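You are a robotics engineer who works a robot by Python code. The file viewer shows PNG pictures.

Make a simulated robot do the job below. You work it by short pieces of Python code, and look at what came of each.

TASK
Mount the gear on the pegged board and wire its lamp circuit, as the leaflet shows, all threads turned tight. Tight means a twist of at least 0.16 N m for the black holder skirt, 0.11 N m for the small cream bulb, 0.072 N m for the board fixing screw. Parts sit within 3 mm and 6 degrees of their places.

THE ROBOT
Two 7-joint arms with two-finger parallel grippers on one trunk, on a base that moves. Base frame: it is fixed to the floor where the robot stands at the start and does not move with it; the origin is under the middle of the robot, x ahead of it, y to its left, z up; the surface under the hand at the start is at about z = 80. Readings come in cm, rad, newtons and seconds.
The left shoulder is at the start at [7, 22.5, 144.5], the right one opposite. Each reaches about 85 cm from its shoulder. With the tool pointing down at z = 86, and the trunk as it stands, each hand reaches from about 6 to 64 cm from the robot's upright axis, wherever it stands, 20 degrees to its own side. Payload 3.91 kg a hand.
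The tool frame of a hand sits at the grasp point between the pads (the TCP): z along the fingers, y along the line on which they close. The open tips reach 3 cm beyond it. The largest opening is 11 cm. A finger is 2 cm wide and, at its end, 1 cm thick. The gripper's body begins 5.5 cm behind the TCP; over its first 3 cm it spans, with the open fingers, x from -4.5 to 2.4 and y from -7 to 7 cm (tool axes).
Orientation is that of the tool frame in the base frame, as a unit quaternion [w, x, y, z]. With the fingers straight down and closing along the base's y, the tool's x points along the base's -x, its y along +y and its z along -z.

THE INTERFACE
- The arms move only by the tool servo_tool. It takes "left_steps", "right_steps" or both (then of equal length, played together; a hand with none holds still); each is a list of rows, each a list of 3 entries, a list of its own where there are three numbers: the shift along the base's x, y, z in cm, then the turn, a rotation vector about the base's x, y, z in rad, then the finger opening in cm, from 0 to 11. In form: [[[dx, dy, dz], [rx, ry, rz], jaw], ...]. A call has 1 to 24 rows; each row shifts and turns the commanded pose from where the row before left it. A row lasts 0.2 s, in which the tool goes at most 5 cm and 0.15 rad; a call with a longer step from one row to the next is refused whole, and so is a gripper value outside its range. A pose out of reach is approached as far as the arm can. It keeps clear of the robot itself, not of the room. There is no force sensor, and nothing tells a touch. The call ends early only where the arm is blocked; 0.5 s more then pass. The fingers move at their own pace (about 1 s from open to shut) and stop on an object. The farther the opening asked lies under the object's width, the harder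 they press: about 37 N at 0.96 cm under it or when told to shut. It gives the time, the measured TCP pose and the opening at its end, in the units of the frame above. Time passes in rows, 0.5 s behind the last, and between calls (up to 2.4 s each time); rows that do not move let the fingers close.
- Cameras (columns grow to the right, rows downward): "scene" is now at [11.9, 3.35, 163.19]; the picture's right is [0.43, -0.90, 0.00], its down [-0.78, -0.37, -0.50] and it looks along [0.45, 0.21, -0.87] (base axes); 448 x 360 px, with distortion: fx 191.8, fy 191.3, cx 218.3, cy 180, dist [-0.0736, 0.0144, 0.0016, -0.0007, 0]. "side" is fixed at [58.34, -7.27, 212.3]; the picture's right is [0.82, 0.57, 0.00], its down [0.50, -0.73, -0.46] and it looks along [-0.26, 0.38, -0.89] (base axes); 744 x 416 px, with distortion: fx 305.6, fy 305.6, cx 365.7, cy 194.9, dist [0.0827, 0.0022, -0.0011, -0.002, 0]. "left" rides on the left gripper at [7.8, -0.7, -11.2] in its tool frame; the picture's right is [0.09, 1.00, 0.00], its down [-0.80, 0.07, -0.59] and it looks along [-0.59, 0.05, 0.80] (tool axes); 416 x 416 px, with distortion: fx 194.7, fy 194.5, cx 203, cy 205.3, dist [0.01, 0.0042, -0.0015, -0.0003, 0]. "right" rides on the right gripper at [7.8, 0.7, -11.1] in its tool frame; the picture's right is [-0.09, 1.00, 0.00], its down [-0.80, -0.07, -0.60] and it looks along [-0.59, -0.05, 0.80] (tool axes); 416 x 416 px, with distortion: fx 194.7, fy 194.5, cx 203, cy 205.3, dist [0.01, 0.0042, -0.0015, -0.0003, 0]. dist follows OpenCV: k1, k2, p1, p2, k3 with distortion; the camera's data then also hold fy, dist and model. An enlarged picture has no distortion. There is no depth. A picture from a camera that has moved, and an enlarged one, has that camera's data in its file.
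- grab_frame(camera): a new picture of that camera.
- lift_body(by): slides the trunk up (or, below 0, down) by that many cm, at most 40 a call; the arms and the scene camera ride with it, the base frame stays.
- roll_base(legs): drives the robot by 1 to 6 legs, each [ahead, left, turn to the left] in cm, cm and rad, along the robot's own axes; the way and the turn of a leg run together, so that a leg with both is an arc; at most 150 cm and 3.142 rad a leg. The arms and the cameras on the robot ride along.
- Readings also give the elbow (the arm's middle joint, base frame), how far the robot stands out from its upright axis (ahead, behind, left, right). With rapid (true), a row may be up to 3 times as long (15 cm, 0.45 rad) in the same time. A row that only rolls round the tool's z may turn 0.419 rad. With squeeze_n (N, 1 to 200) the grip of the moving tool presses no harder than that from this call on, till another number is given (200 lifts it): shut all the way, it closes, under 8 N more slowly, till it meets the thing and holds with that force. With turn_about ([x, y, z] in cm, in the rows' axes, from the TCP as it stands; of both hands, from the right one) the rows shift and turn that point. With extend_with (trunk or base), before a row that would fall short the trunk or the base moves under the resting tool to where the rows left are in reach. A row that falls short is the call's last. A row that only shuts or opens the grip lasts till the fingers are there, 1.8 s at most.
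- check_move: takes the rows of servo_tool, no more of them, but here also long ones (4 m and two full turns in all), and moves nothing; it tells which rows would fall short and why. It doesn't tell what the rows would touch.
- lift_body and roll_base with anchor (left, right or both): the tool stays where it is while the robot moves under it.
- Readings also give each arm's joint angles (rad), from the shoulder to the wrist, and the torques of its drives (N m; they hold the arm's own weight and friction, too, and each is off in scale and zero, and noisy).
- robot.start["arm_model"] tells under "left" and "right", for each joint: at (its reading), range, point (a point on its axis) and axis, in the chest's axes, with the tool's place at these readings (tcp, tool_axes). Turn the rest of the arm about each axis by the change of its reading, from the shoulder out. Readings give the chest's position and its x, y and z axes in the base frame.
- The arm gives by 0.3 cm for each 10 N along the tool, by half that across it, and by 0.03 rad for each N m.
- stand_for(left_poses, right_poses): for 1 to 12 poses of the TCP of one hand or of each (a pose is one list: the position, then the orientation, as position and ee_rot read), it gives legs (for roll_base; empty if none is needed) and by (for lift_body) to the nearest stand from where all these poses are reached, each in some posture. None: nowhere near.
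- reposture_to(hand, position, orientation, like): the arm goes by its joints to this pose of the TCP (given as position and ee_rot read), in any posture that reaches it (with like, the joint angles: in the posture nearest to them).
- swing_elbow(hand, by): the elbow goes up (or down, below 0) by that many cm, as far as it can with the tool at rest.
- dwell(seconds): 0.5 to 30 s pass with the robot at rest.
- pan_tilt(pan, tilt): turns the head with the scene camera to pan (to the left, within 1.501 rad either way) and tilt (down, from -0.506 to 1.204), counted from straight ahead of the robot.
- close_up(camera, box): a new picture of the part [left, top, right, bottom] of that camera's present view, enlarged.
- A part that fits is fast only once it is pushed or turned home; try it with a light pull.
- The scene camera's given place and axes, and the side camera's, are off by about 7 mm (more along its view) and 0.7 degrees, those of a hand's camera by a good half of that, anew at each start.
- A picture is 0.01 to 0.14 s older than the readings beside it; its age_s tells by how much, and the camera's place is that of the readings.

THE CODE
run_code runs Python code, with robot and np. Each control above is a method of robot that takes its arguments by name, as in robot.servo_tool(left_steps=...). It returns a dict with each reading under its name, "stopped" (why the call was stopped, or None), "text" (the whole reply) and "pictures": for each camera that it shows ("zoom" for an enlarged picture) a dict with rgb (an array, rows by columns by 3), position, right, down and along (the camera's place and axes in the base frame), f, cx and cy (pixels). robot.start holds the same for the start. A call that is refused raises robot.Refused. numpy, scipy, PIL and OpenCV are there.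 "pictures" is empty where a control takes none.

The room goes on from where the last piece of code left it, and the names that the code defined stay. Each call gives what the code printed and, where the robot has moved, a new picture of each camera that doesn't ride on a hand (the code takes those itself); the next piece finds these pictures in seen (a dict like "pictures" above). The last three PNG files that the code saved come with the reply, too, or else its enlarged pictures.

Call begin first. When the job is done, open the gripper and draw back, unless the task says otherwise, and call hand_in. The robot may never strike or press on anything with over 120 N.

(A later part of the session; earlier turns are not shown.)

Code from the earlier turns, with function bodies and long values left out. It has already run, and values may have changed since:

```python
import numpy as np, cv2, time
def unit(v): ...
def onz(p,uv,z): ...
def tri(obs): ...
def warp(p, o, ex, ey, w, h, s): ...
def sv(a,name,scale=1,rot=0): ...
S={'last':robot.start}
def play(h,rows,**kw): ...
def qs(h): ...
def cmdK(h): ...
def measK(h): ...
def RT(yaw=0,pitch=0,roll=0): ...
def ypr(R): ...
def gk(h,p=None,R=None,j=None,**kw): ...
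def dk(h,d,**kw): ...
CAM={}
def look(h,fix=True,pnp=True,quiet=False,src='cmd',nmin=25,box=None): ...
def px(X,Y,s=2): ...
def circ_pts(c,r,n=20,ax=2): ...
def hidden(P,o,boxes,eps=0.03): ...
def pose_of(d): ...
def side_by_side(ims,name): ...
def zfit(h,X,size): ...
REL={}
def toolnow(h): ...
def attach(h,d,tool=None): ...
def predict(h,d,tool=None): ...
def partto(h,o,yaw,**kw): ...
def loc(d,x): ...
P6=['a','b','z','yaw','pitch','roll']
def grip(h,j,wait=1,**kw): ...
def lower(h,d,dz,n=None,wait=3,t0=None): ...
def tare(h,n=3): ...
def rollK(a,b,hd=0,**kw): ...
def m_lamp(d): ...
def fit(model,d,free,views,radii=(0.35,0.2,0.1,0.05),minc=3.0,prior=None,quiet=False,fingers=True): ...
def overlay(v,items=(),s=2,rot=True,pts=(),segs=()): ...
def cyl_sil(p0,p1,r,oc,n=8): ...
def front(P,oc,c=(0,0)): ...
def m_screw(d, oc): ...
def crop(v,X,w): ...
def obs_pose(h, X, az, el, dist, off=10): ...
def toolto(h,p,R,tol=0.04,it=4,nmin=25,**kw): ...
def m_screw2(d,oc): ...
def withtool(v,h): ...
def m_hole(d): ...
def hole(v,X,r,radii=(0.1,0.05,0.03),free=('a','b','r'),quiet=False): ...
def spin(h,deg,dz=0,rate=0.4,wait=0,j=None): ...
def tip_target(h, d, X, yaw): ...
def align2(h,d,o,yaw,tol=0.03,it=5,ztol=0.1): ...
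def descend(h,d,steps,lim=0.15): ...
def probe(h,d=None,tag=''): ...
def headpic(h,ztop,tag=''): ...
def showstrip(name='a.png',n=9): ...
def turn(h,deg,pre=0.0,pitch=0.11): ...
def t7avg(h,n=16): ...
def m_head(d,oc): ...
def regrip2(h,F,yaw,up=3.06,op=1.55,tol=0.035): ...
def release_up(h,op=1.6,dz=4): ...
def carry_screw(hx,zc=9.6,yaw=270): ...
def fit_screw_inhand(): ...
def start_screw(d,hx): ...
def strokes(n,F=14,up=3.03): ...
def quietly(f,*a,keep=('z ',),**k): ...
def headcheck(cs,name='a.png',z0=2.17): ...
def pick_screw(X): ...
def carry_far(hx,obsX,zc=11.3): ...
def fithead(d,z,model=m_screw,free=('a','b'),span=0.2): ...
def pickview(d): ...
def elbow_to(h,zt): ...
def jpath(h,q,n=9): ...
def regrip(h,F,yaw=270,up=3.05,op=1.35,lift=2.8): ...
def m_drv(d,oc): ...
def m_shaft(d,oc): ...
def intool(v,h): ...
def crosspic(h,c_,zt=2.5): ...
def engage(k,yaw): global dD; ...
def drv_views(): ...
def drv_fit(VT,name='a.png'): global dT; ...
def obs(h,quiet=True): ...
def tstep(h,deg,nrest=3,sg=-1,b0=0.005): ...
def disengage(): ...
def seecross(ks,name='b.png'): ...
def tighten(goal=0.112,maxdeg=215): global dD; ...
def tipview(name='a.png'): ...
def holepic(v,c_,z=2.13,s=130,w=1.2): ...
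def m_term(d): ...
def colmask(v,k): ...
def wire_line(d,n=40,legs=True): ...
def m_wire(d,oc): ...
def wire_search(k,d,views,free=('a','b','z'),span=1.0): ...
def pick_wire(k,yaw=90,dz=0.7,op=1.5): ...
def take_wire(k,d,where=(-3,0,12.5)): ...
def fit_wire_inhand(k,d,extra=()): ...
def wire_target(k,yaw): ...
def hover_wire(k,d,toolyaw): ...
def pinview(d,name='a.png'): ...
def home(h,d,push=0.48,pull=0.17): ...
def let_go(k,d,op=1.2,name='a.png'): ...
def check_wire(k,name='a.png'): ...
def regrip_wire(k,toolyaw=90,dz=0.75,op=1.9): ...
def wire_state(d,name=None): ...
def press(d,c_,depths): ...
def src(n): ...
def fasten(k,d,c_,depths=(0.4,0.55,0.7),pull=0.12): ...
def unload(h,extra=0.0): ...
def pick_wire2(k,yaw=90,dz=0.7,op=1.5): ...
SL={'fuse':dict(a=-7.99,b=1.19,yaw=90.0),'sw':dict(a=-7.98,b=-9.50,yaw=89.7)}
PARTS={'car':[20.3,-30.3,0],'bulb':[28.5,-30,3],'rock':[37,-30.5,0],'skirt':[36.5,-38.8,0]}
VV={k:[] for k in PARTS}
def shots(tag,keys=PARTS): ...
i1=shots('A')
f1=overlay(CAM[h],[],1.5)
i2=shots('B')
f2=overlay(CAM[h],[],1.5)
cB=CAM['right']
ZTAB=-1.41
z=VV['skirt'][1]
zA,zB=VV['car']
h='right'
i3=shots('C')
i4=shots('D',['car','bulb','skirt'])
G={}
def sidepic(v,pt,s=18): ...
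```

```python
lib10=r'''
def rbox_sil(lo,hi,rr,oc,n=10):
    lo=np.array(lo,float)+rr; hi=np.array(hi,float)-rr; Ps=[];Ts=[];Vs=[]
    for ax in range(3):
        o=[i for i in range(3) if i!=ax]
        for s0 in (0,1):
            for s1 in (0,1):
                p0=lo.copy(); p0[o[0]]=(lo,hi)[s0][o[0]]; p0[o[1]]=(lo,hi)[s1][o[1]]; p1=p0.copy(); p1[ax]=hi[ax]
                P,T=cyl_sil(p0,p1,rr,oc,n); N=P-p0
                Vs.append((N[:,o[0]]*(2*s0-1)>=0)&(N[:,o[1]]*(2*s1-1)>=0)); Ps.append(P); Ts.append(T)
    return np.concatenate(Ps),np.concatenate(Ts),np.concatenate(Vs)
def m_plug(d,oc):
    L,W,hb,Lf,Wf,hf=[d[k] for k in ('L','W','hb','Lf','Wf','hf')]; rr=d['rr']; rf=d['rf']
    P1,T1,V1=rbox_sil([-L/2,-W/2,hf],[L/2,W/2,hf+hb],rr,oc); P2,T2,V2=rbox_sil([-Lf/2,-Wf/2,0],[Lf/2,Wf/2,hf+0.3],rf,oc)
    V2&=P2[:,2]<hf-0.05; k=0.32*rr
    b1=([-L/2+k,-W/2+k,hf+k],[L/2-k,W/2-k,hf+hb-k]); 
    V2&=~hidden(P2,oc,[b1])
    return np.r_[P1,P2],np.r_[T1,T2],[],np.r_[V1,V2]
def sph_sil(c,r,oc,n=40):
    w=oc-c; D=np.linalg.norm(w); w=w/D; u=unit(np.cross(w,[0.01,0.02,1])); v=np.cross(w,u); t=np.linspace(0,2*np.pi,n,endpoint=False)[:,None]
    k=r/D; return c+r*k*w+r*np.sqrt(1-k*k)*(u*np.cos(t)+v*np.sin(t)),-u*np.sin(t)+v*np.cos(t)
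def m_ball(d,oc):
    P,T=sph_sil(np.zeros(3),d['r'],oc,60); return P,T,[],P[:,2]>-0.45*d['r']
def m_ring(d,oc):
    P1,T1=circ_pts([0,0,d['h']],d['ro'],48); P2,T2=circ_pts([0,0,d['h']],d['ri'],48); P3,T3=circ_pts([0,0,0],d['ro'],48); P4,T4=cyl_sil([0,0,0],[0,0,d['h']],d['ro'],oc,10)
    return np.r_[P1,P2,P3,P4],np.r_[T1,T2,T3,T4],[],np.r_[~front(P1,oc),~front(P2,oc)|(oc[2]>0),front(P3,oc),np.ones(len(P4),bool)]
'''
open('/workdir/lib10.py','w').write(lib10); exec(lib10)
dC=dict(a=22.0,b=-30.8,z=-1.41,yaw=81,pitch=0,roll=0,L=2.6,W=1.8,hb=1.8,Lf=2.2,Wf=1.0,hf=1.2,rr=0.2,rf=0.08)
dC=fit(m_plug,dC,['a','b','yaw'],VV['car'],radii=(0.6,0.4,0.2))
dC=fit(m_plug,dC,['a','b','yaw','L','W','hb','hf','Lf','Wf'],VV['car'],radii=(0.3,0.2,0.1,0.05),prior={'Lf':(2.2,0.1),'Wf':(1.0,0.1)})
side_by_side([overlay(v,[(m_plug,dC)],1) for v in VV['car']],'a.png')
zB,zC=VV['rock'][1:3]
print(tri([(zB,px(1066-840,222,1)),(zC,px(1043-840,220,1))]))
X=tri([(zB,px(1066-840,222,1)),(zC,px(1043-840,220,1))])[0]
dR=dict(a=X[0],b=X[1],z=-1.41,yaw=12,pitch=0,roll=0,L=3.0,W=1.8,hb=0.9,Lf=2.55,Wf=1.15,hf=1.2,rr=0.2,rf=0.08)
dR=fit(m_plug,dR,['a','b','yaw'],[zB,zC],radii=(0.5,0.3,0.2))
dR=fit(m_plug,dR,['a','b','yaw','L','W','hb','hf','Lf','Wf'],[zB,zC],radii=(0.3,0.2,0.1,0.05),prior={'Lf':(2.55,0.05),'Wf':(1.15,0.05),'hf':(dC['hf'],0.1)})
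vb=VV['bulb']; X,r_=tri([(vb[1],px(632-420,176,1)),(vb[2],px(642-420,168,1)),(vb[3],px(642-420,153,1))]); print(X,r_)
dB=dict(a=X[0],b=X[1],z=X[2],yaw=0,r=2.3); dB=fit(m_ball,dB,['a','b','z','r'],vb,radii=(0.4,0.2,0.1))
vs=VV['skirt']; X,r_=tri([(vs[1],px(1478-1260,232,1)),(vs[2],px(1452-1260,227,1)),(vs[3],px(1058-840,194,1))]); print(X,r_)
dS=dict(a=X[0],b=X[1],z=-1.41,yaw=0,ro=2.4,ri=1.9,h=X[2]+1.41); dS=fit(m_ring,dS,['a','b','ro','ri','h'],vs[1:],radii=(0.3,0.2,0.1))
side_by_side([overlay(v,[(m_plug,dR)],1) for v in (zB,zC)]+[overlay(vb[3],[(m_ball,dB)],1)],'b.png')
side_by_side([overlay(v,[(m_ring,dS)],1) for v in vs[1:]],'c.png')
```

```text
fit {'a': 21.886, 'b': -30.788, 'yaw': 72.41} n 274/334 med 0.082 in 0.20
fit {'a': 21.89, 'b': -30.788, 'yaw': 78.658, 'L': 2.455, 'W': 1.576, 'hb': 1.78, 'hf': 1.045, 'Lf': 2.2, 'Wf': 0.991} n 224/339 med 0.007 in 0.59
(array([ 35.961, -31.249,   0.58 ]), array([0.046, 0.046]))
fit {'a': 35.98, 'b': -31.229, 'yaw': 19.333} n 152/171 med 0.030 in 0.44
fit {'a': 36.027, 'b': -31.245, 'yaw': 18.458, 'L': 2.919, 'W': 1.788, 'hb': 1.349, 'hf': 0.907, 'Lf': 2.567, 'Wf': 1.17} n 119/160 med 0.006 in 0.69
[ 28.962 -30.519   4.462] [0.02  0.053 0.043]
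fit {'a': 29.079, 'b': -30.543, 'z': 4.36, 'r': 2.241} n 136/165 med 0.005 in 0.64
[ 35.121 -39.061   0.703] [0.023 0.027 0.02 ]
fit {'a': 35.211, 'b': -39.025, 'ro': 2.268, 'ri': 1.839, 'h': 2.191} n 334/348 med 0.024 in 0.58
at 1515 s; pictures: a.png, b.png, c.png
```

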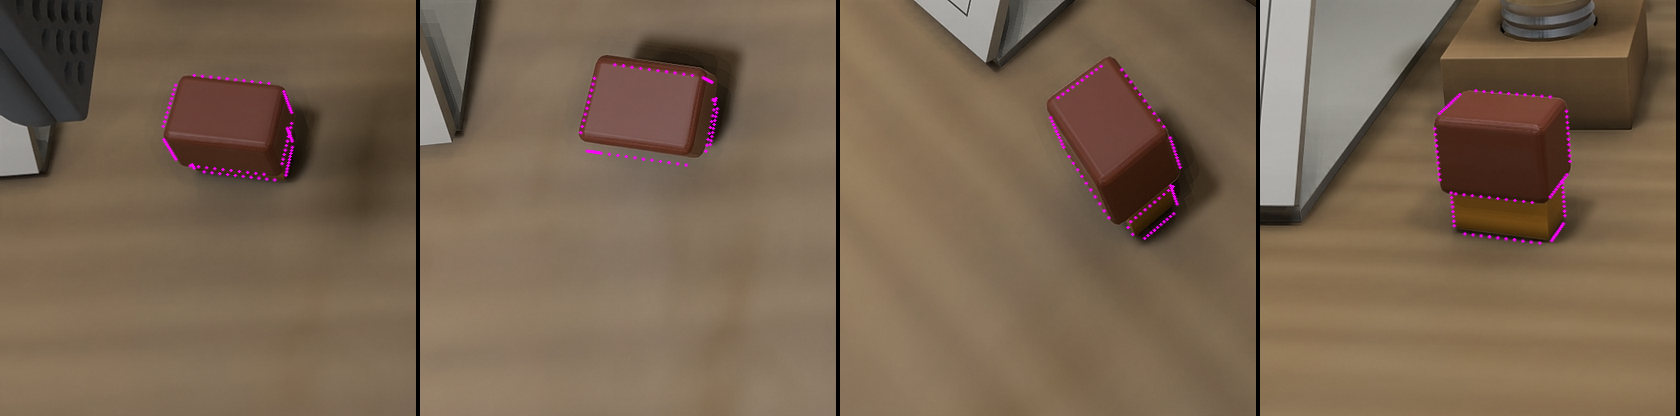

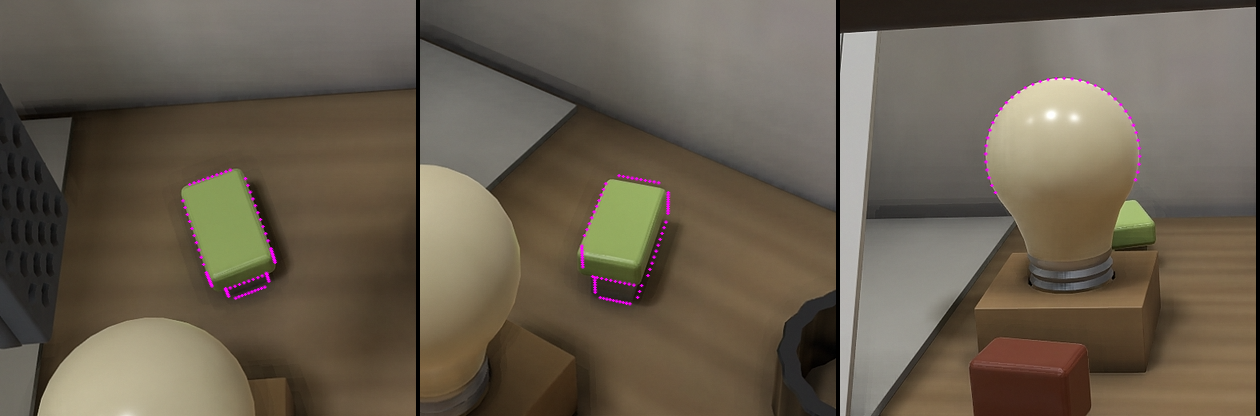

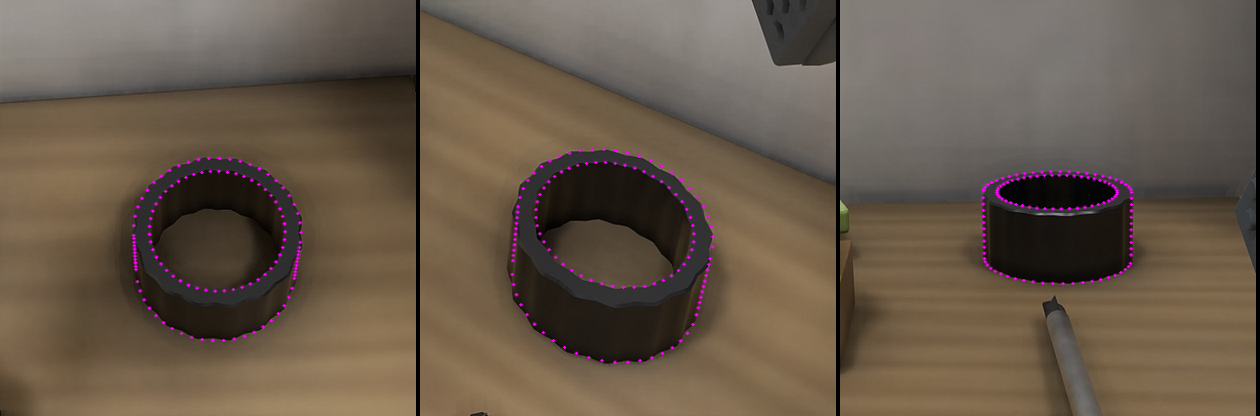

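```python
lib11=r'''
def boxsurf(lo,hi,st=0.6):
    g=[np.linspace(l,h_,max(2,int(np.ceil((h_-l)/st))+1)) for l,h_ in zip(lo,hi)]
    P=np.stack(np.meshgrid(*g,indexing='ij'),-1).reshape(-1,3)
    return P[((np.abs(P-lo)<1e-6)|(np.abs(P-hi)<1e-6)).any(1)]
def hand_pts(j):
    t=np.linspace(0,2*np.pi,30,endpoint=False)
    D={'body':boxsurf([-2.45,-max(5.6,j/2+1.6),-10.7],[2.45,max(5.6,j/2+1.6),-5.4]),'box':boxsurf([-4.5,-1.9,-10.2],[-2.4,1.9,-5.7]),
       'cam':boxsurf([3,-2.6,-14.8],[10.5,3.0,-10.7]),
       'flange':np.concatenate([np.c_[3.6*np.cos(t),3.6*np.sin(t),np.full(30,z)] for z in (-10.5,-12,-14,-16)]+[np.c_[5.8*np.cos(t),5.8*np.sin(t),np.full(30,z)] for z in (-17,-19,-21)]),
       'fing':np.concatenate([boxsurf([-1.05,j/2,0.7],[1.05,j/2+1.1,3]),boxsurf([-1.05,j/2,-5.5],[1.05,j/2+1.5,0.7]),boxsurf([-1.05,-j/2-1.1,0.7],[1.05,-j/2,3]),boxsurf([-1.05,-j/2-1.5,-5.5],[1.05,-j/2,0.7])])}
    return D
def sd_box(P,lo,hi):
    q=np.maximum(np.array(lo)-P,P-np.array(hi)); return np.linalg.norm(np.maximum(q,0),axis=-1)+np.minimum(q.max(-1),0)
def sd_cyl(P,c,r,z0,z1):
    q=np.c_[np.linalg.norm(P[:,:2]-np.array(c),axis=1)-r,np.maximum(z0-P[:,2],P[:,2]-z1)]; return np.linalg.norm(np.maximum(q,0),axis=-1)+np.minimum(q.max(-1),0)
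def sd_leaf(P):
    u=unit(np.array([0.6,0,1.])); n=np.array([u[2],0,-u[0]]); Q=P-[21.8,0,-1.41]
    return sd_box(np.c_[Q@n,P[:,1],Q@u],[0,-26.2,0],[0.6,20,38])
OBS={'wall':lambda P:41.4-P[:,0],'leaf':sd_leaf,'plate':lambda P:sd_box(P,[22,-26.1,-2],[41.4,20,-1.05]),'table':lambda P:P[:,2]+1.41,
     'panel':lambda P:sd_box(P,[34,-110,-2],[50,-48.2,60]),
     'bulb':lambda P:np.minimum(np.linalg.norm(P-[29.05,-30.53,4.4],axis=1)-2.3,sd_cyl(P,[29.05,-30.53],1.6,0,4)),
     'bstand':lambda P:sd_box(P,[26.7,-32.9,-2],[31.4,-28.2,0.6]),'skirt':lambda P:sd_cyl(P,[35.2,-39.03],2.35,-2,0.8),
     'driver':lambda P:np.minimum(sd_box(P,[9,-40.5,-2],[20.5,-36.8,1.8]),sd_box(P,[20,-39.3,-2],[30.5,-38,0.5]))}
def clearance(p,R,j,skip=(),wr=8.5,verbose=False):
    out={}
    for n,P in hand_pts(j).items():
        X=P@R.T+p
        for o,f in OBS.items():
            if o not in skip: out[n+'/'+o]=float(f(X).min())
    X=(R@[0,0,-23.5]+p)[None]
    for o,f in OBS.items():
        if o not in skip: out['wrist/'+o]=float(f(X).min()-wr)
    s=sorted(out.items(),key=lambda x:x[1])
    return [(k,round(v,1)) for k,v in s[:5]]
'''
open('/workdir/lib11.py','w').write(lib11); exec(lib11)
print('carrier')
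for pit in (0,-10,-15,-20,-25):
    R=RT(78.7,pit); tip=np.array([21.95,-30.79,0.2]); print(pit,clearance(tip-3*R[:,2],R,3.0))
print('rocker')
for yw in (18.5,28):
  for pit in (-10,-15,-20,-25,-30):
    for rl in (0,8,-8):
        R=RT(yw,pit,rl); tip=np.array([35.97,-31.24,-0.3]); print(yw,pit,rl,np.round(-R[:,2],2),clearance(tip-3*R[:,2],R,3.0,skip=('table',)))
print('skirt')
for yw in (0,-20,20,45):
  for pit in (0,-10,-15):
    R=RT(yw,pit); tip=np.array([35.2,-39.03,-0.5]); print(yw,pit,clearance(tip-3*R[:,2],R,6.0,skip=('table','skirt')))
print('bulb')
for yw in (0,45,70,90):
  for pit in (0,-10,-15,-20):
    R=RT(yw,pit); tip=np.array([29.05,-30.53,4.4])+1.5*R[:,2]; print(yw,pit,clearance(tip-3*R[:,2],R,6.0,skip=('table','bulb')))
```

```text
carrier
0 [('fing/table', 1.6), ('fing/bulb', 1.7), ('fing/bstand', 2.0), ('body/bulb', 2.1), ('box/leaf', 2.9)]
-10 [('fing/table', 1.4), ('fing/bulb', 1.8), ('fing/bstand', 2.0), ('body/bulb', 2.4), ('fing/leaf', 3.8)]
-15 [('fing/table', 1.3), ('fing/bulb', 1.9), ('fing/bstand', 2.0), ('body/bulb', 2.7), ('fing/leaf', 3.8)]
-20 [('fing/table', 1.3), ('fing/bstand', 2.0), ('fing/bulb', 2.1), ('body/bulb', 2.9), ('fing/leaf', 3.9)]
-25 [('fing/table', 1.2), ('fing/bstand', 2.0), ('fing/bulb', 2.2), ('body/bulb', 3.2), ('fing/leaf', 3.9)]
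rocker
18.5 -10 0 [-0.16 -0.06  0.98] [('wrist/leaf', 0.1), ('body/leaf', 0.7), ('flange/leaf', 0.8), ('wrist/wall', 1.3), ('body/bulb', 1.7)]
18.5 -10 8 [-0.12 -0.19  0.98] [('wrist/wall', 0.1), ('box/wall', 1.6), ('fing/skirt', 2.0), ('body/bulb', 2.0), ('flange/wall', 2.1)]
18.5 -10 -8 [-0.21  0.08  0.98] [('wrist/leaf', -1.4), ('body/leaf', -0.3), ('flange/leaf', 0.0), ('body/bulb', 1.5), ('fing/bulb', 2.1)]
18.5 -15 0 [-0.25 -0.08  0.97] [('body/leaf', 0.7), ('body/bulb', 1.0), ('fing/bulb', 1.6), ('wrist/leaf', 1.7), ('flange/leaf', 1.9)]
18.5 -15 8 [-0.2  -0.21  0.96] [('body/bulb', 1.3), ('fing/bulb', 1.6), ('fing/skirt', 1.9), ('wrist/wall', 2.2), ('box/wall', 2.4)]
18.5 -15 -8 [-0.29  0.05  0.96] [('body/leaf', -0.3), ('flange/leaf', 0.2), ('wrist/leaf', 0.3), ('body/bulb', 0.8), ('fing/bulb', 1.6)]
18.5 -20 0 [-0.32 -0.11  0.94] [('body/bulb', 0.3), ('body/leaf', 0.7), ('fing/bulb', 1.0), ('fing/bstand', 2.1), ('fing/skirt', 2.2)]
18.5 -20 8 [-0.28 -0.24  0.93] [('body/bulb', 0.7), ('fing/bulb', 1.1), ('fing/skirt', 1.8), ('fing/bstand', 2.3), ('body/leaf', 2.5)]
18.5 -20 -8 [-0.37  0.02  0.93] [('body/leaf', -0.3), ('body/bulb', 0.1), ('fing/bulb', 1.0), ('flange/leaf', 1.1), ('wrist/leaf', 1.9)]
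18.5 -25 0 [-0.4  -0.13  0.91] [('body/bulb', -0.3), ('fing/bulb', 0.4), ('body/leaf', 0.8), ('fing/bstand', 1.9), ('fing/skirt', 2.1)]
18.5 -25 8 [-0.35 -0.26  0.9 ] [('body/bulb', 0.0), ('fing/bulb', 0.5), ('fing/skirt', 1.7), ('fing/bstand', 2.1), ('body/leaf', 2.5)]
18.5 -25 -8 [-0.44 -0.    0.9 ] [('body/bulb', -0.6), ('body/leaf', -0.3), ('fing/bulb', 0.4), ('flange/leaf', 1.5), ('fing/bstand', 1.8)]
18.5 -30 0 [-0.47 -0.16  0.87] [('body/bulb', -0.9), ('fing/bulb', -0.2), ('body/leaf', 1.0), ('fing/bstand', 1.8), ('fing/skirt', 2.0)]
18.5 -30 8 [-0.43 -0.29  0.86] [('body/bulb', -0.5), ('fing/bulb', -0.0), ('fing/skirt', 1.6), ('fing/bstand', 1.8), ('body/leaf', 2.6)]
18.5 -30 -8 [-0.51 -0.03  0.86] [('body/bulb', -1.2), ('body/leaf', -0.3), ('fing/bulb', -0.2), ('fing/bstand', 1.6), ('flange/leaf', 1.8)]
28 -10 0 [-0.15 -0.08  0.98] [('wrist/leaf', 0.5), ('body/leaf', 1.0), ('wrist/wall', 1.0), ('flange/leaf', 1.1), ('body/bulb', 1.4)]
28 -10 8 [-0.09 -0.2   0.98] [('wrist/wall', -0.8), ('body/wall', 1.3), ('box/wall', 1.3), ('flange/wall', 1.4), ('body/bulb', 1.8)]
28 -10 -8 [-0.22  0.04  0.98] [('wrist/leaf', -0.8), ('body/leaf', -0.2), ('flange/leaf', -0.0), ('body/bulb', 1.0), ('fing/bulb', 1.5)]
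28 -15 0 [-0.23 -0.12  0.97] [('body/bulb', 0.7), ('body/leaf', 1.0), ('fing/bulb', 1.1), ('fing/bstand', 2.0), ('wrist/leaf', 2.2)]
28 -15 8 [-0.16 -0.24  0.96] [('wrist/wall', 1.2), ('body/bulb', 1.2), ('fing/bulb', 1.4), ('body/wall', 1.9), ('fing/skirt', 2.0)]
28 -15 -8 [-0.29  0.    0.96] [('body/leaf', -0.2), ('body/bulb', 0.4), ('flange/leaf', 0.9), ('wrist/leaf', 1.0), ('fing/bulb', 1.0)]
28 -20 0 [-0.3  -0.16  0.94] [('body/bulb', 0.1), ('fing/bulb', 0.6), ('body/leaf', 1.2), ('fing/bstand', 1.8), ('fing/skirt', 2.1)]
28 -20 8 [-0.23 -0.28  0.93] [('body/bulb', 0.7), ('fing/bulb', 1.0), ('fing/skirt', 1.9), ('wrist/panel', 1.9), ('fing/bstand', 2.1)]
28 -20 -8 [-0.36 -0.04  0.93] [('body/bulb', -0.2), ('body/leaf', -0.2), ('fing/bulb', 0.5), ('fing/bstand', 1.7), ('flange/leaf', 2.0)]
28 -25 0 [-0.37 -0.2   0.91] [('body/bulb', -0.4), ('fing/bulb', 0.1), ('body/leaf', 1.5), ('fing/bstand', 1.6), ('fing/skirt', 2.0)]
28 -25 8 [-0.3  -0.32  0.9 ] [('body/bulb', 0.2), ('fing/bulb', 0.5), ('fing/skirt', 1.7), ('fing/bstand', 1.8), ('wrist/panel', 2.0)]
28 -25 -8 [-0.43 -0.07  0.9 ] [('body/bulb', -0.8), ('fing/bulb', -0.1), ('body/leaf', -0.1), ('fing/bstand', 1.5), ('fing/skirt', 2.3)]
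28 -30 0 [-0.44 -0.23  0.87] [('body/bulb', -0.8), ('fing/bulb', -0.5), ('fing/bstand', 1.5), ('body/leaf', 1.8), ('fing/skirt', 1.9)]
28 -30 8 [-0.37 -0.36  0.86] [('body/bulb', -0.2), ('fing/bulb', 0.1), ('fing/skirt', 1.6), ('fing/bstand', 1.6), ('wrist/panel', 2.4)]
28 -30 -8 [-0.5  -0.11  0.86] [('body/bulb', -1.3), ('fing/bulb', -0.7), ('body/leaf', 0.3), ('fing/bstand', 1.3), ('fing/skirt', 2.2)]
skirt
0 0 [('wrist/wall', -2.3), ('flange/wall', 0.4), ('wrist/panel', 0.7), ('box/wall', 1.7), ('flange/panel', 3.4)]
0 -10 [('wrist/panel', 1.3), ('wrist/wall', 2.3), ('body/bulb', 2.4), ('fing/bstand', 3.0), ('box/wall', 3.3)]
0 -15 [('body/bulb', 1.9), ('wrist/panel', 2.3), ('fing/bstand', 2.9), ('fing/bulb', 3.1), ('body/panel', 3.6)]
-20 0 [('wrist/wall', -2.3), ('flange/wall', 0.4), ('wrist/panel', 0.7), ('box/wall', 1.3), ('body/wall', 2.0)]
-20 -10 [('wrist/wall', 2.0), ('wrist/panel', 2.7), ('box/wall', 2.8), ('fing/driver', 3.2), ('body/bulb', 3.4)]
-20 -15 [('body/bulb', 2.6), ('fing/driver', 3.1), ('box/wall', 3.6), ('fing/wall', 3.8), ('body/panel', 3.9)]
20 0 [('wrist/wall', -2.3), ('flange/wall', 0.4), ('wrist/panel', 0.7), ('box/wall', 1.3), ('body/wall', 2.0)]
20 -10 [('wrist/panel', -0.3), ('wrist/wall', 2.0), ('flange/panel', 2.4), ('body/panel', 2.6), ('fing/bstand', 2.7)]
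20 -15 [('wrist/panel', 0.1), ('flange/panel', 2.5), ('body/panel', 2.6), ('fing/driver', 2.7), ('fing/bstand', 2.7)]
45 0 [('wrist/wall', -2.3), ('flange/wall', 0.4), ('body/wall', 0.5), ('wrist/panel', 0.7), ('fing/driver', 1.5)]
45 -10 [('wrist/panel', -2.2), ('flange/panel', 0.7), ('wrist/wall', 1.0), ('fing/driver', 1.4), ('body/wall', 1.6)]
45 -15 [('wrist/panel', -2.8), ('flange/panel', 0.2), ('body/panel', 1.0), ('fing/driver', 1.2), ('body/wall', 2.1)]
bulb
0 0 [('body/leaf', -0.3), ('fing/leaf', -0.2), ('flange/leaf', 1.9), ('wrist/leaf', 2.1), ('fing/bstand', 2.4)]
0 -10 [('fing/leaf', -0.2), ('body/leaf', -0.2), ('fing/bstand', 2.2), ('box/leaf', 2.4), ('flange/leaf', 3.3)]
0 -15 [('fing/leaf', -0.2), ('body/leaf', 0.0), ('fing/bstand', 2.2), ('box/leaf', 2.4), ('fing/plate', 3.7)]
0 -20 [('fing/leaf', -0.2), ('body/leaf', 0.6), ('fing/bstand', 2.1), ('box/leaf', 2.4), ('fing/plate', 3.7)]
45 0 [('box/leaf', -0.2), ('fing/leaf', 0.4), ('body/leaf', 0.8), ('flange/leaf', 1.8), ('wrist/leaf', 2.1)]
45 -10 [('fing/leaf', 0.5), ('box/leaf', 0.7), ('body/leaf', 2.1), ('fing/bstand', 2.2), ('flange/leaf', 4.0)]
45 -15 [('fing/leaf', 0.6), ('box/leaf', 1.4), ('fing/bstand', 2.1), ('body/leaf', 2.7), ('fing/plate', 4.2)]
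45 -20 [('fing/leaf', 0.6), ('fing/bstand', 2.0), ('box/leaf', 2.1), ('body/leaf', 3.3), ('fing/plate', 4.1)]
70 0 [('box/leaf', -0.2), ('body/leaf', 1.7), ('flange/leaf', 1.8), ('fing/leaf', 1.9), ('wrist/leaf', 2.1)]
70 -10 [('box/leaf', 1.2), ('fing/leaf', 1.8), ('fing/bstand', 2.2), ('body/leaf', 3.0), ('flange/leaf', 3.9)]
70 -15 [('fing/leaf', 1.6), ('box/leaf', 1.9), ('fing/bstand', 2.1), ('body/leaf', 3.6), ('fing/plate', 4.6)]
70 -20 [('fing/leaf', 1.5), ('fing/bstand', 2.1), ('box/leaf', 2.7), ('wrist/panel', 3.9), ('body/leaf', 4.3)]
90 0 [('box/leaf', -0.2), ('flange/leaf', 1.8), ('body/leaf', 1.9), ('wrist/leaf', 2.1), ('fing/bstand', 2.4)]
90 -10 [('box/leaf', 1.1), ('fing/bstand', 2.2), ('fing/leaf', 3.0), ('body/leaf', 3.1), ('flange/leaf', 3.7)]
90 -15 [('box/leaf', 1.8), ('fing/bstand', 2.2), ('fing/leaf', 2.9), ('wrist/panel', 3.7), ('body/leaf', 3.7)]
90 -20 [('wrist/panel', 1.9), ('fing/bstand', 2.1), ('box/leaf', 2.6), ('fing/leaf', 2.8), ('cam/panel', 3.2)]
at 1515 s; pictures: none, as the robot has not moved
```

```python
h='right'
gk('left',[2,14,24],RT(-90,-54),check=True)
dC.update(a=21.95,hf=1.15,hb=1.75)
gk(h,[14,-31,14],78.7,3.2,check=True)
gk(h,[21.95,-30.79,12],78.7,3.2,check=True); gk(h,[21.95,-30.79,6.5],78.7,wait=3,check=True)
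def seefit(model,d,free,size,cz,radii=(0.35,0.2,0.1,0.05),name='a.png',prior=None,h='right'):
    look(h,src='meas',quiet=True,fix=False); z=zfit(h,loc(d,[0,0,cz]),size)
    d=fit(model,d,free,[z],radii=radii,prior=prior); pt,Rt=toolnow(h)
    print('tool',pt,ypr(Rt),'part-tool',pose_of(d)[0]-pt)
    if name: sv(overlay(z,[(model,d)],1.3),name)
    S['z']=z
    return d
dC=seefit(m_plug,dC,['a','b','yaw'],6,1.5)
print(S['last']['right_elbow'],qs(h))
```

```text
fit {'a': 21.889, 'b': -30.729, 'yaw': 78.431} n 66/78 med 0.004 in 0.85
tool [ 21.898 -30.656   6.42 ] [78.971  0.054 -0.122] part-tool [-0.009 -0.073 -7.83 ]
[57.55, -1.68, 131.0] [ 1.086  0.51  -1.859  1.257 -0.935 -0.25   0.93 ]
at 1521 s; pictures: scene, side, a.png
```

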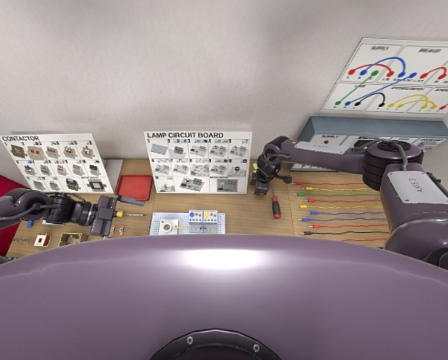

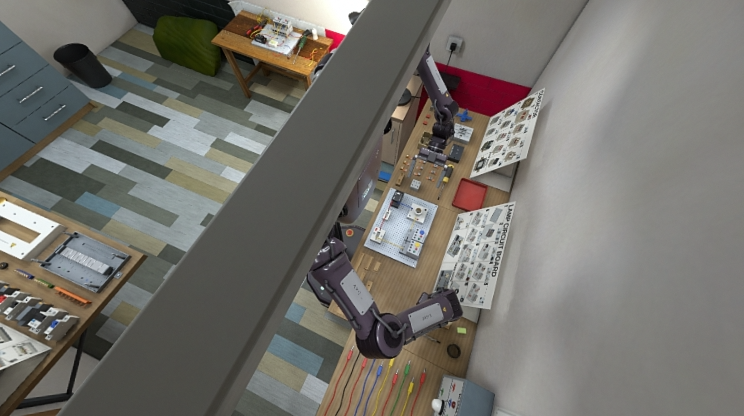

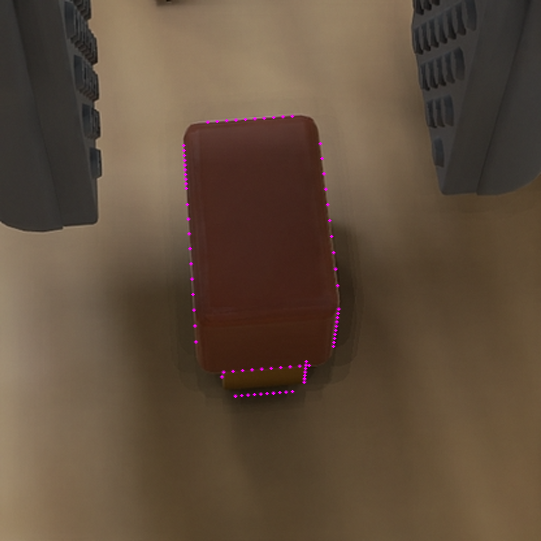

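```python
dk(h,[0,-0.05,-3.25],step=1,wait=3)
dC=seefit(m_plug,dC,['a','b','yaw'],6,1.5,name='b.png')
e=pose_of(dC)[0]-toolnow(h)[0]
if np.abs(e[:2]).max()>0.1: dk(h,[e[0],e[1],0],wait=2); dC=seefit(m_plug,dC,['a','b','yaw'],6,1.5,name='b.png')
attach(h,dC)
grip(h,0,2,squeeze_n=200)
dk(h,[0,0,2],step=0.5); dk(h,[-3,-2,6],wait=2)
look(h,src='meas',quiet=True,fix=False); dC=predict(h,dC)
dC=seefit(m_plug,dC,['a','b','yaw'],6,1.5,name='a.png')
```

```text
fit {'a': 21.907, 'b': -30.763, 'yaw': 78.562} n 67/79 med 0.003 in 0.85
tool [ 21.93  -30.735   3.297] [78.904  0.     0.   ] part-tool [-0.023 -0.028 -4.707]
right jaw 1.46
fit {'a': 18.915, 'b': -32.714, 'yaw': 79.535} n 29/40 med 0.002 in 0.72
tool [ 18.915 -32.677  11.393] [78.967  0.242 -0.18 ] part-tool [-0.001 -0.036 -4.72 ]
at 1526 s; pictures: scene, side, b.png, a.png
```

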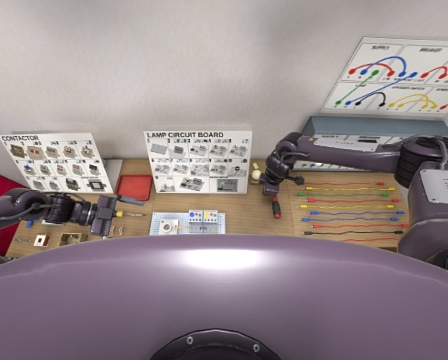

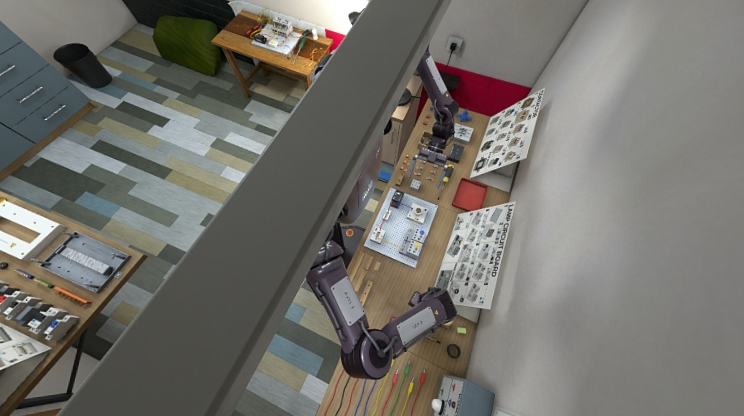

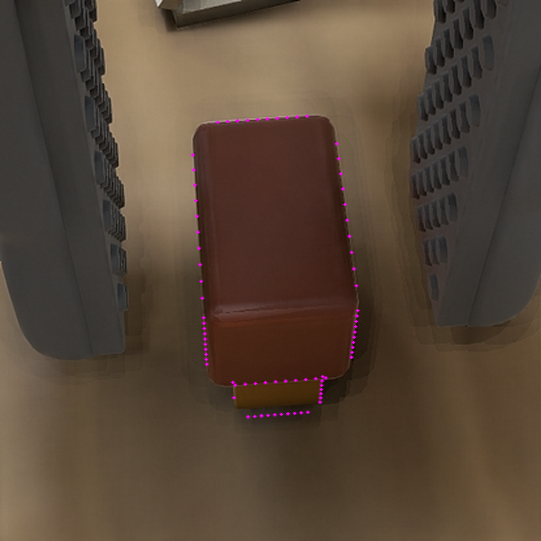

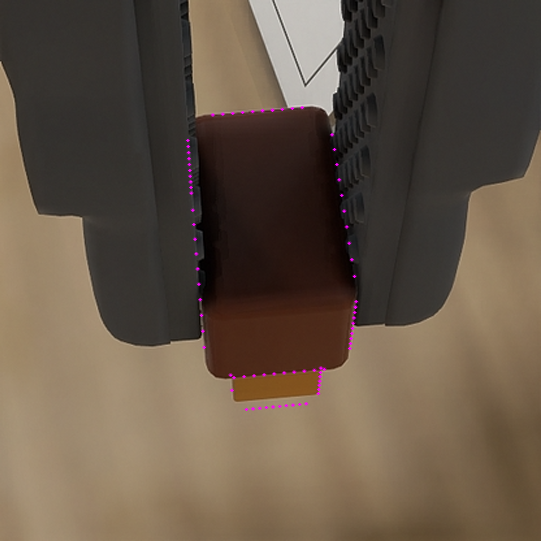

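```python
attach(h,dC)
dk(h,[0,0,6])
rollK(-41.5,7)
print(measK('right')[0],measK('left')[0])
gk('left',[-3.3,19,19],RT(-90,-54),check=True,wait=1)
gk(h,[-3,-4,16],0,check=True); gk(h,[-3,0,11.5],0,wait=3,check=True)
def inhand(model,d,free,size,cz,prior=None,radii=(0.25,0.12,0.06,0.03),h='right',o='left'):
    look(h,src='meas',quiet=True); obs(o); d=predict(h,d); X=loc(d,[0,0,cz])
    zo=withtool(zfit(o,X,size),h); z=zfit(h,X,size); S['zz']=[zo,z]
    d=fit(model,d,P6[:3],[zo,z],radii=(0.4,0.2),quiet=True)
    d=fit(model,d,free,[zo,z],radii=radii,prior=prior); attach(h,d); print('n',CAM[h]['n'],CAM[o]['n'],'rel',REL[h][0],'tool',ypr(toolnow(h)[1]))
    side_by_side([overlay(zo,[(model,d)],1.4),overlay(z,[(model,d)],1.4)],'a.png'); return d
dC=inhand(m_plug,dC,P6+['L','W','hb','hf','Lf','Wf'],6,1.5)
```

```text
base K [-41.493   7.115] 0.63
[  0.945 -11.606  17.287] [-15.674  34.909  24.047]
fit {'a': -2.907, 'b': 0.039, 'z': 6.586, 'yaw': 0.87, 'pitch': -0.517, 'roll': 1.19, 'L': 2.45, 'W': 1.945, 'hb': 1.849, 'hf': 1.05, 'Lf': 2.113, 'Wf': 1.456} n 89/109 med 0.006 in 0.79
n 304 297 rel [-0.092  0.229  4.846] tool [-0.015  0.041 -0.262]
at 1536 s; pictures: scene, side, a.png
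```

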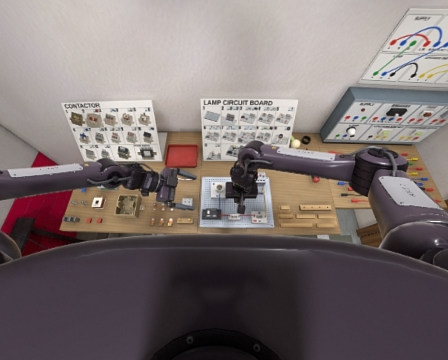

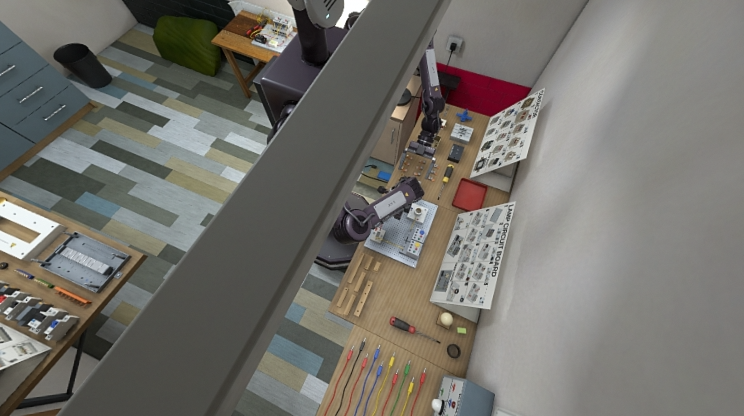

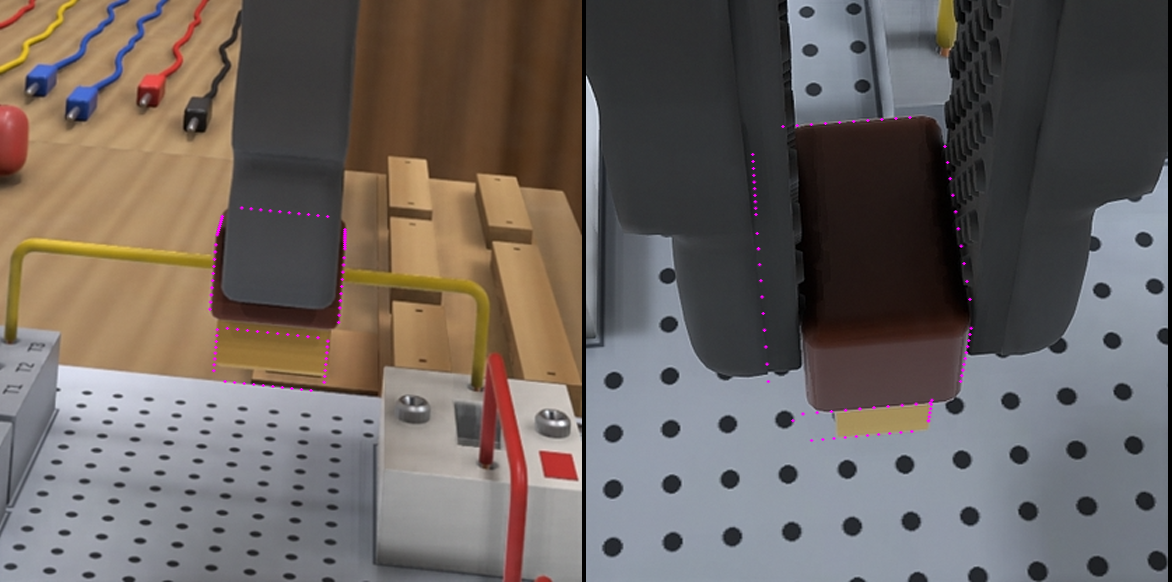

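```python
pt,Rt=toolnow(h); y_,p_,r_=ypr(Rt)
d=dict(dC); d.update(W=1.58,Wf=0.99,hb=1.8,hf=1.05,L=2.45,Lf=2.12,yaw=y_,roll=r_,pitch=-0.3,b=pt[1],z=6.72)
d=fit(m_plug,d,['a','z'],S['zz'],radii=(0.25,0.12,0.06))
d=fit(m_plug,d,['a','b','z','pitch','L','hb','hf','Lf','Wf'],S['zz'],radii=(0.1,0.05,0.03),prior={'b':(pt[1],0.03)})
attach(h,d); print(REL[h][0]); dC=d
side_by_side([overlay(v,[(m_plug,d)],1.4) for v in S['zz']],'a.png')
```

```text
fit {'a': -2.923, 'z': 6.657} n 93/95 med 0.013 in 0.80
fit {'a': -2.926, 'b': -0.181, 'z': 6.727, 'pitch': 0.044, 'L': 2.468, 'hb': 1.799, 'hf': 0.939, 'Lf': 2.185, 'Wf': 1.034} n 98/99 med 0.003 in 0.99
[-0.073  0.008  4.706]
at 1536 s; pictures: a.png
```

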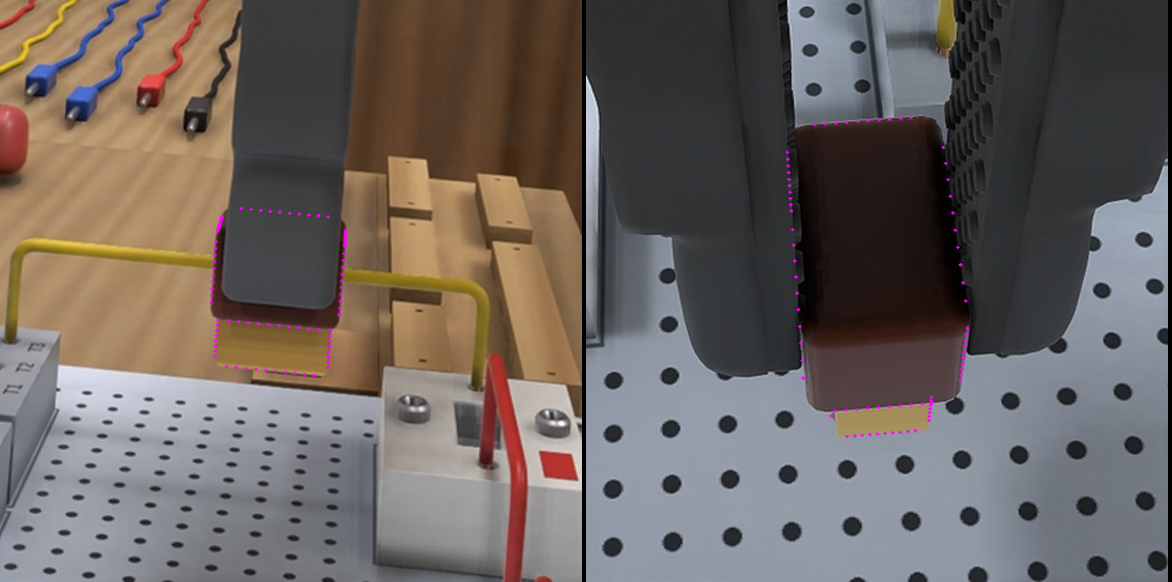

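```python
s_=SL['fuse']; c_=np.array([s_['a'],s_['b']])
partto(h,np.r_[c_,8],s_['yaw'],check=True); 
dC=align2(h,dC,np.r_[c_,5.6],s_['yaw'],tol=0.1,it=3)
dC=align2(h,dC,np.r_[c_,2.4],s_['yaw'],tol=0.035,it=6)
obs('left'); X=np.r_[c_,2.6]
side_by_side([overlay(zfit('left',X,5),[(m_plug,dC)],1.3),overlay(zfit(h,X,5),[(m_plug,dC)],1.3)],'a.png')
```

```text
err [ 0.098 -0.021  0.059] [ 0.36 -0.31 -0.12] n 230 tries 2
err [ 0.021 -0.026 -0.03 ] [-0.23  0.43  0.14] n 198 tries 1
at 1542 s; pictures: scene, side, a.png
```

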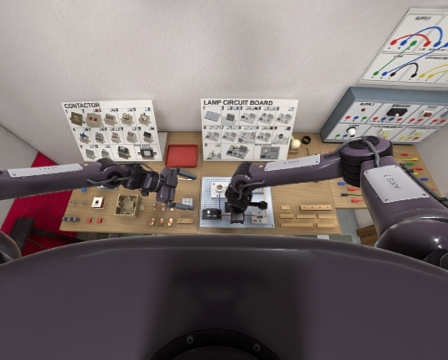

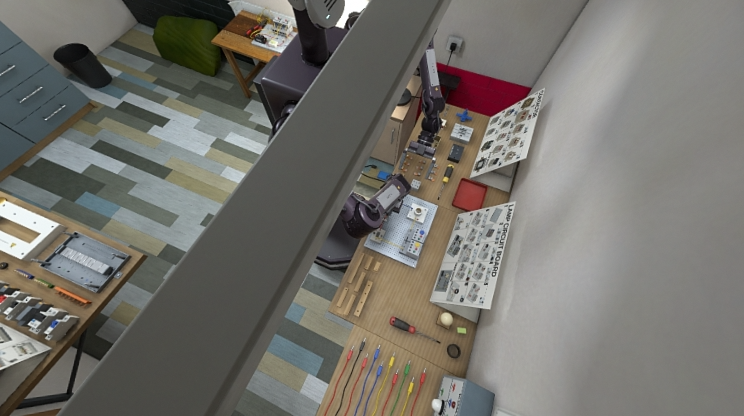

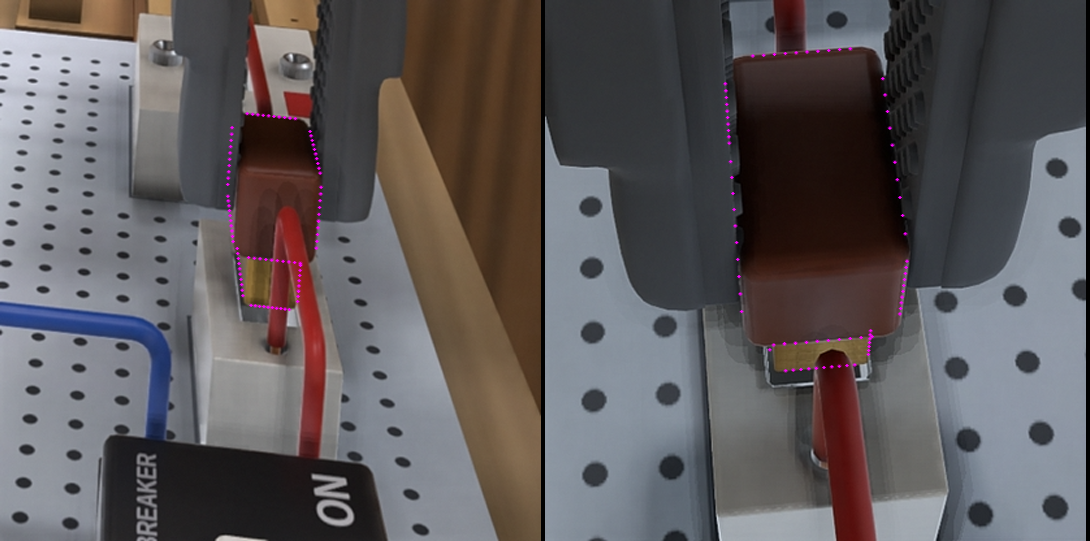

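```python
tare('right',2)
dC=descend('right',dC,[0.25,0.15,0.2,0.2,0.2,0.15,0.15,0.1,0.1],lim=0.2)
obs('left'); X=np.r_[c_,2.6]
side_by_side([overlay(zfit('left',X,5),[(m_plug,dC)],1.3),overlay(zfit(h,X,5),[(m_plug,dC)],1.3)],'a.png')
```

```text
part [-7.989  1.147  2.166] [89.81  0.42  0.14] tool-cmd [-0.02  -0.018  0.045] n 197 F [ 0.6 -0.5  1. ]
part [-7.993  1.184  2.058] [89.81  0.43  0.13] tool-cmd [-0.024  0.02   0.087] n 200 F [ 1.2  1.1 -0.2]
part [-7.981  1.229  1.793] [89.81  0.47  0.12] tool-cmd [-0.012  0.068  0.022] n 199 F [ 0.5  1.7 -1.7]
part [-7.975  1.206  1.64 ] [89.81  0.43  0.12] tool-cmd [-0.007  0.041  0.069] n 197 F [ 0.8 -0.4  1. ]
part [-7.983  1.2    1.454] [89.81  0.42  0.13] tool-cmd [-0.015  0.035  0.084] n 193 F [ 0.  -0.2  1.2]
part [-7.99   1.202  1.292] [89.8   0.41  0.12] tool-cmd [-0.022  0.036  0.072] n 194 F [0.6 0.3 0.8]
part [-7.997  1.202  1.244] [89.79  0.16  0.06] tool-cmd [-0.035  0.015  0.173] n 194 F [ 0.2 -0.1  2.4]
part [-7.997  1.201  1.244] [89.79  0.16  0.08] tool-cmd [-0.033  0.015  0.273] n 194 F [-0.  -1.2  4.7]
resistance
at 1549 s; pictures: scene, side, a.png
```

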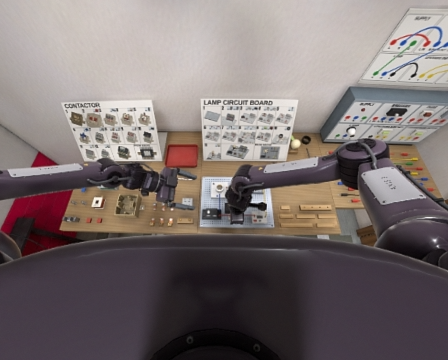

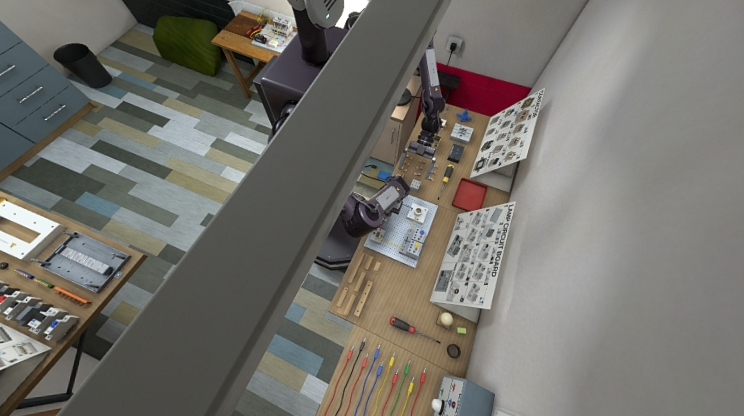

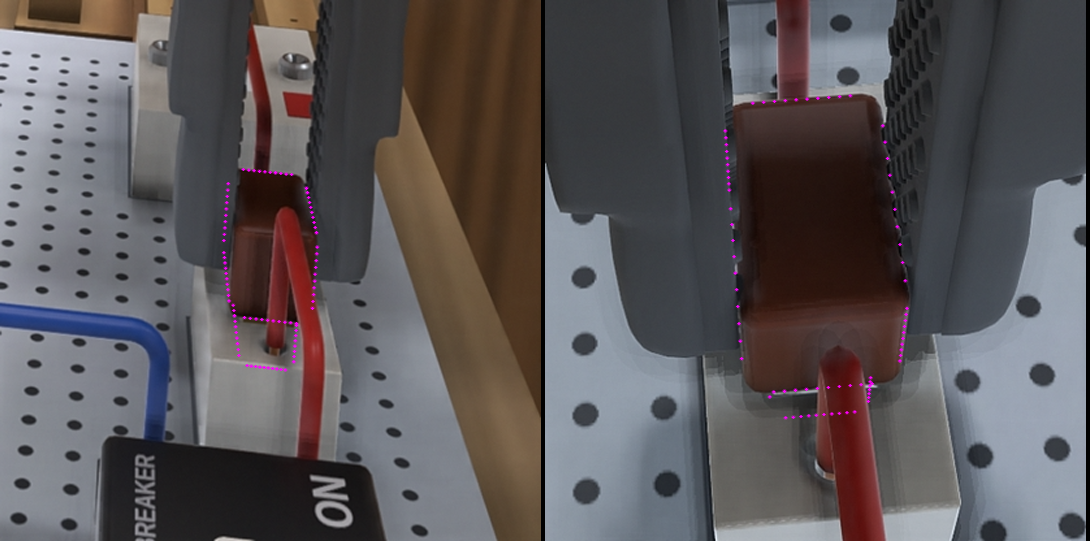

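```python
def fasten2(d,depths=(0.45,0.7),pull=0.14):
    h='right'; c2=np.array([d['a'],d['b']])
    for D in depths:
        over=toolnow(h)[0][2]-cmdK(h)[0][2]; d=lower(h,d,D-over,n=2,wait=2)
    over=toolnow(h)[0][2]-cmdK(h)[0][2]
    d=lower(h,d,-over*0.55,wait=2); over=toolnow(h)[0][2]-cmdK(h)[0][2]
    d=lower(h,d,-over,wait=2); z0=toolnow(h)[0][2]
    for i in range(5):
        d=lower(h,d,-0.05,wait=2); over=toolnow(h)[0][2]-cmdK(h)[0][2]
        if over<-pull+0.02 or toolnow(h)[0][2]-z0>0.06: break
    held=toolnow(h)[0][2]-z0<0.03 and over<-0.07
    print('rise %.3f over %.3f held'%(toolnow(h)[0][2]-z0,over),held)
    return d,held
dC,held=fasten2(dC)
if held:
    unload('right',0.3); unload('right',0.0)
    play(h,[[[0,0,0],[0,0,0],2.8]]*2); dk(h,[0,0,4],step=1,wait=2)
    look(h,src='meas',quiet=True); obs('left'); X=np.r_[c_,3]
    zz=[withtool(zfit('left',X,5),h),zfit(h,X,5)]; e=fit(m_plug,dC,['a','b','z','yaw'],zz,radii=(0.1,0.05))
    side_by_side([overlay(v,[(m_plug,e)],1.3) for v in zz],'a.png')
```

```text
part [-7.997  1.201  1.243] [89.8   0.17  0.08] tool-cmd [-0.033  0.016  0.449] n 193 F [-0.4 -1.5  9.4]
part [-7.997  1.201  1.243] [89.82  0.19  0.08] tool-cmd [-0.032  0.017  0.7  ] n 193 F [-1.9 -3.6 18.1]
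part [-7.998  1.201  1.243] [89.82  0.17  0.08] tool-cmd [-0.033  0.015  0.315] n 193 F [-0.6 -2.9 10.2]
part [-7.998  1.2    1.243] [89.8   0.17  0.07] tool-cmd [-0.035  0.014  0.   ] n 193 F [-0.7 -2.5  1.2]
part [-7.999  1.2    1.244] [89.81  0.18  0.08] tool-cmd [-0.034  0.015 -0.049] n 194 F [-0.2 -1.6 -0.7]
part [-7.999  1.2    1.244] [89.8   0.18  0.09] tool-cmd [-0.034  0.015 -0.099] n 194 F [-1.2 -1.2 -2.3]
part [-7.999  1.2    1.244] [89.81  0.18  0.09] tool-cmd [-0.033  0.015 -0.149] n 193 F [-0.1 -1.  -4.6]
rise 0.000 over -0.149 held True
fit {'a': -7.982, 'b': 1.187, 'z': 1.257, 'yaw': 90.145} n 131/165 med 0.007 in 0.76
at 1558 s; pictures: scene, side, a.png
```

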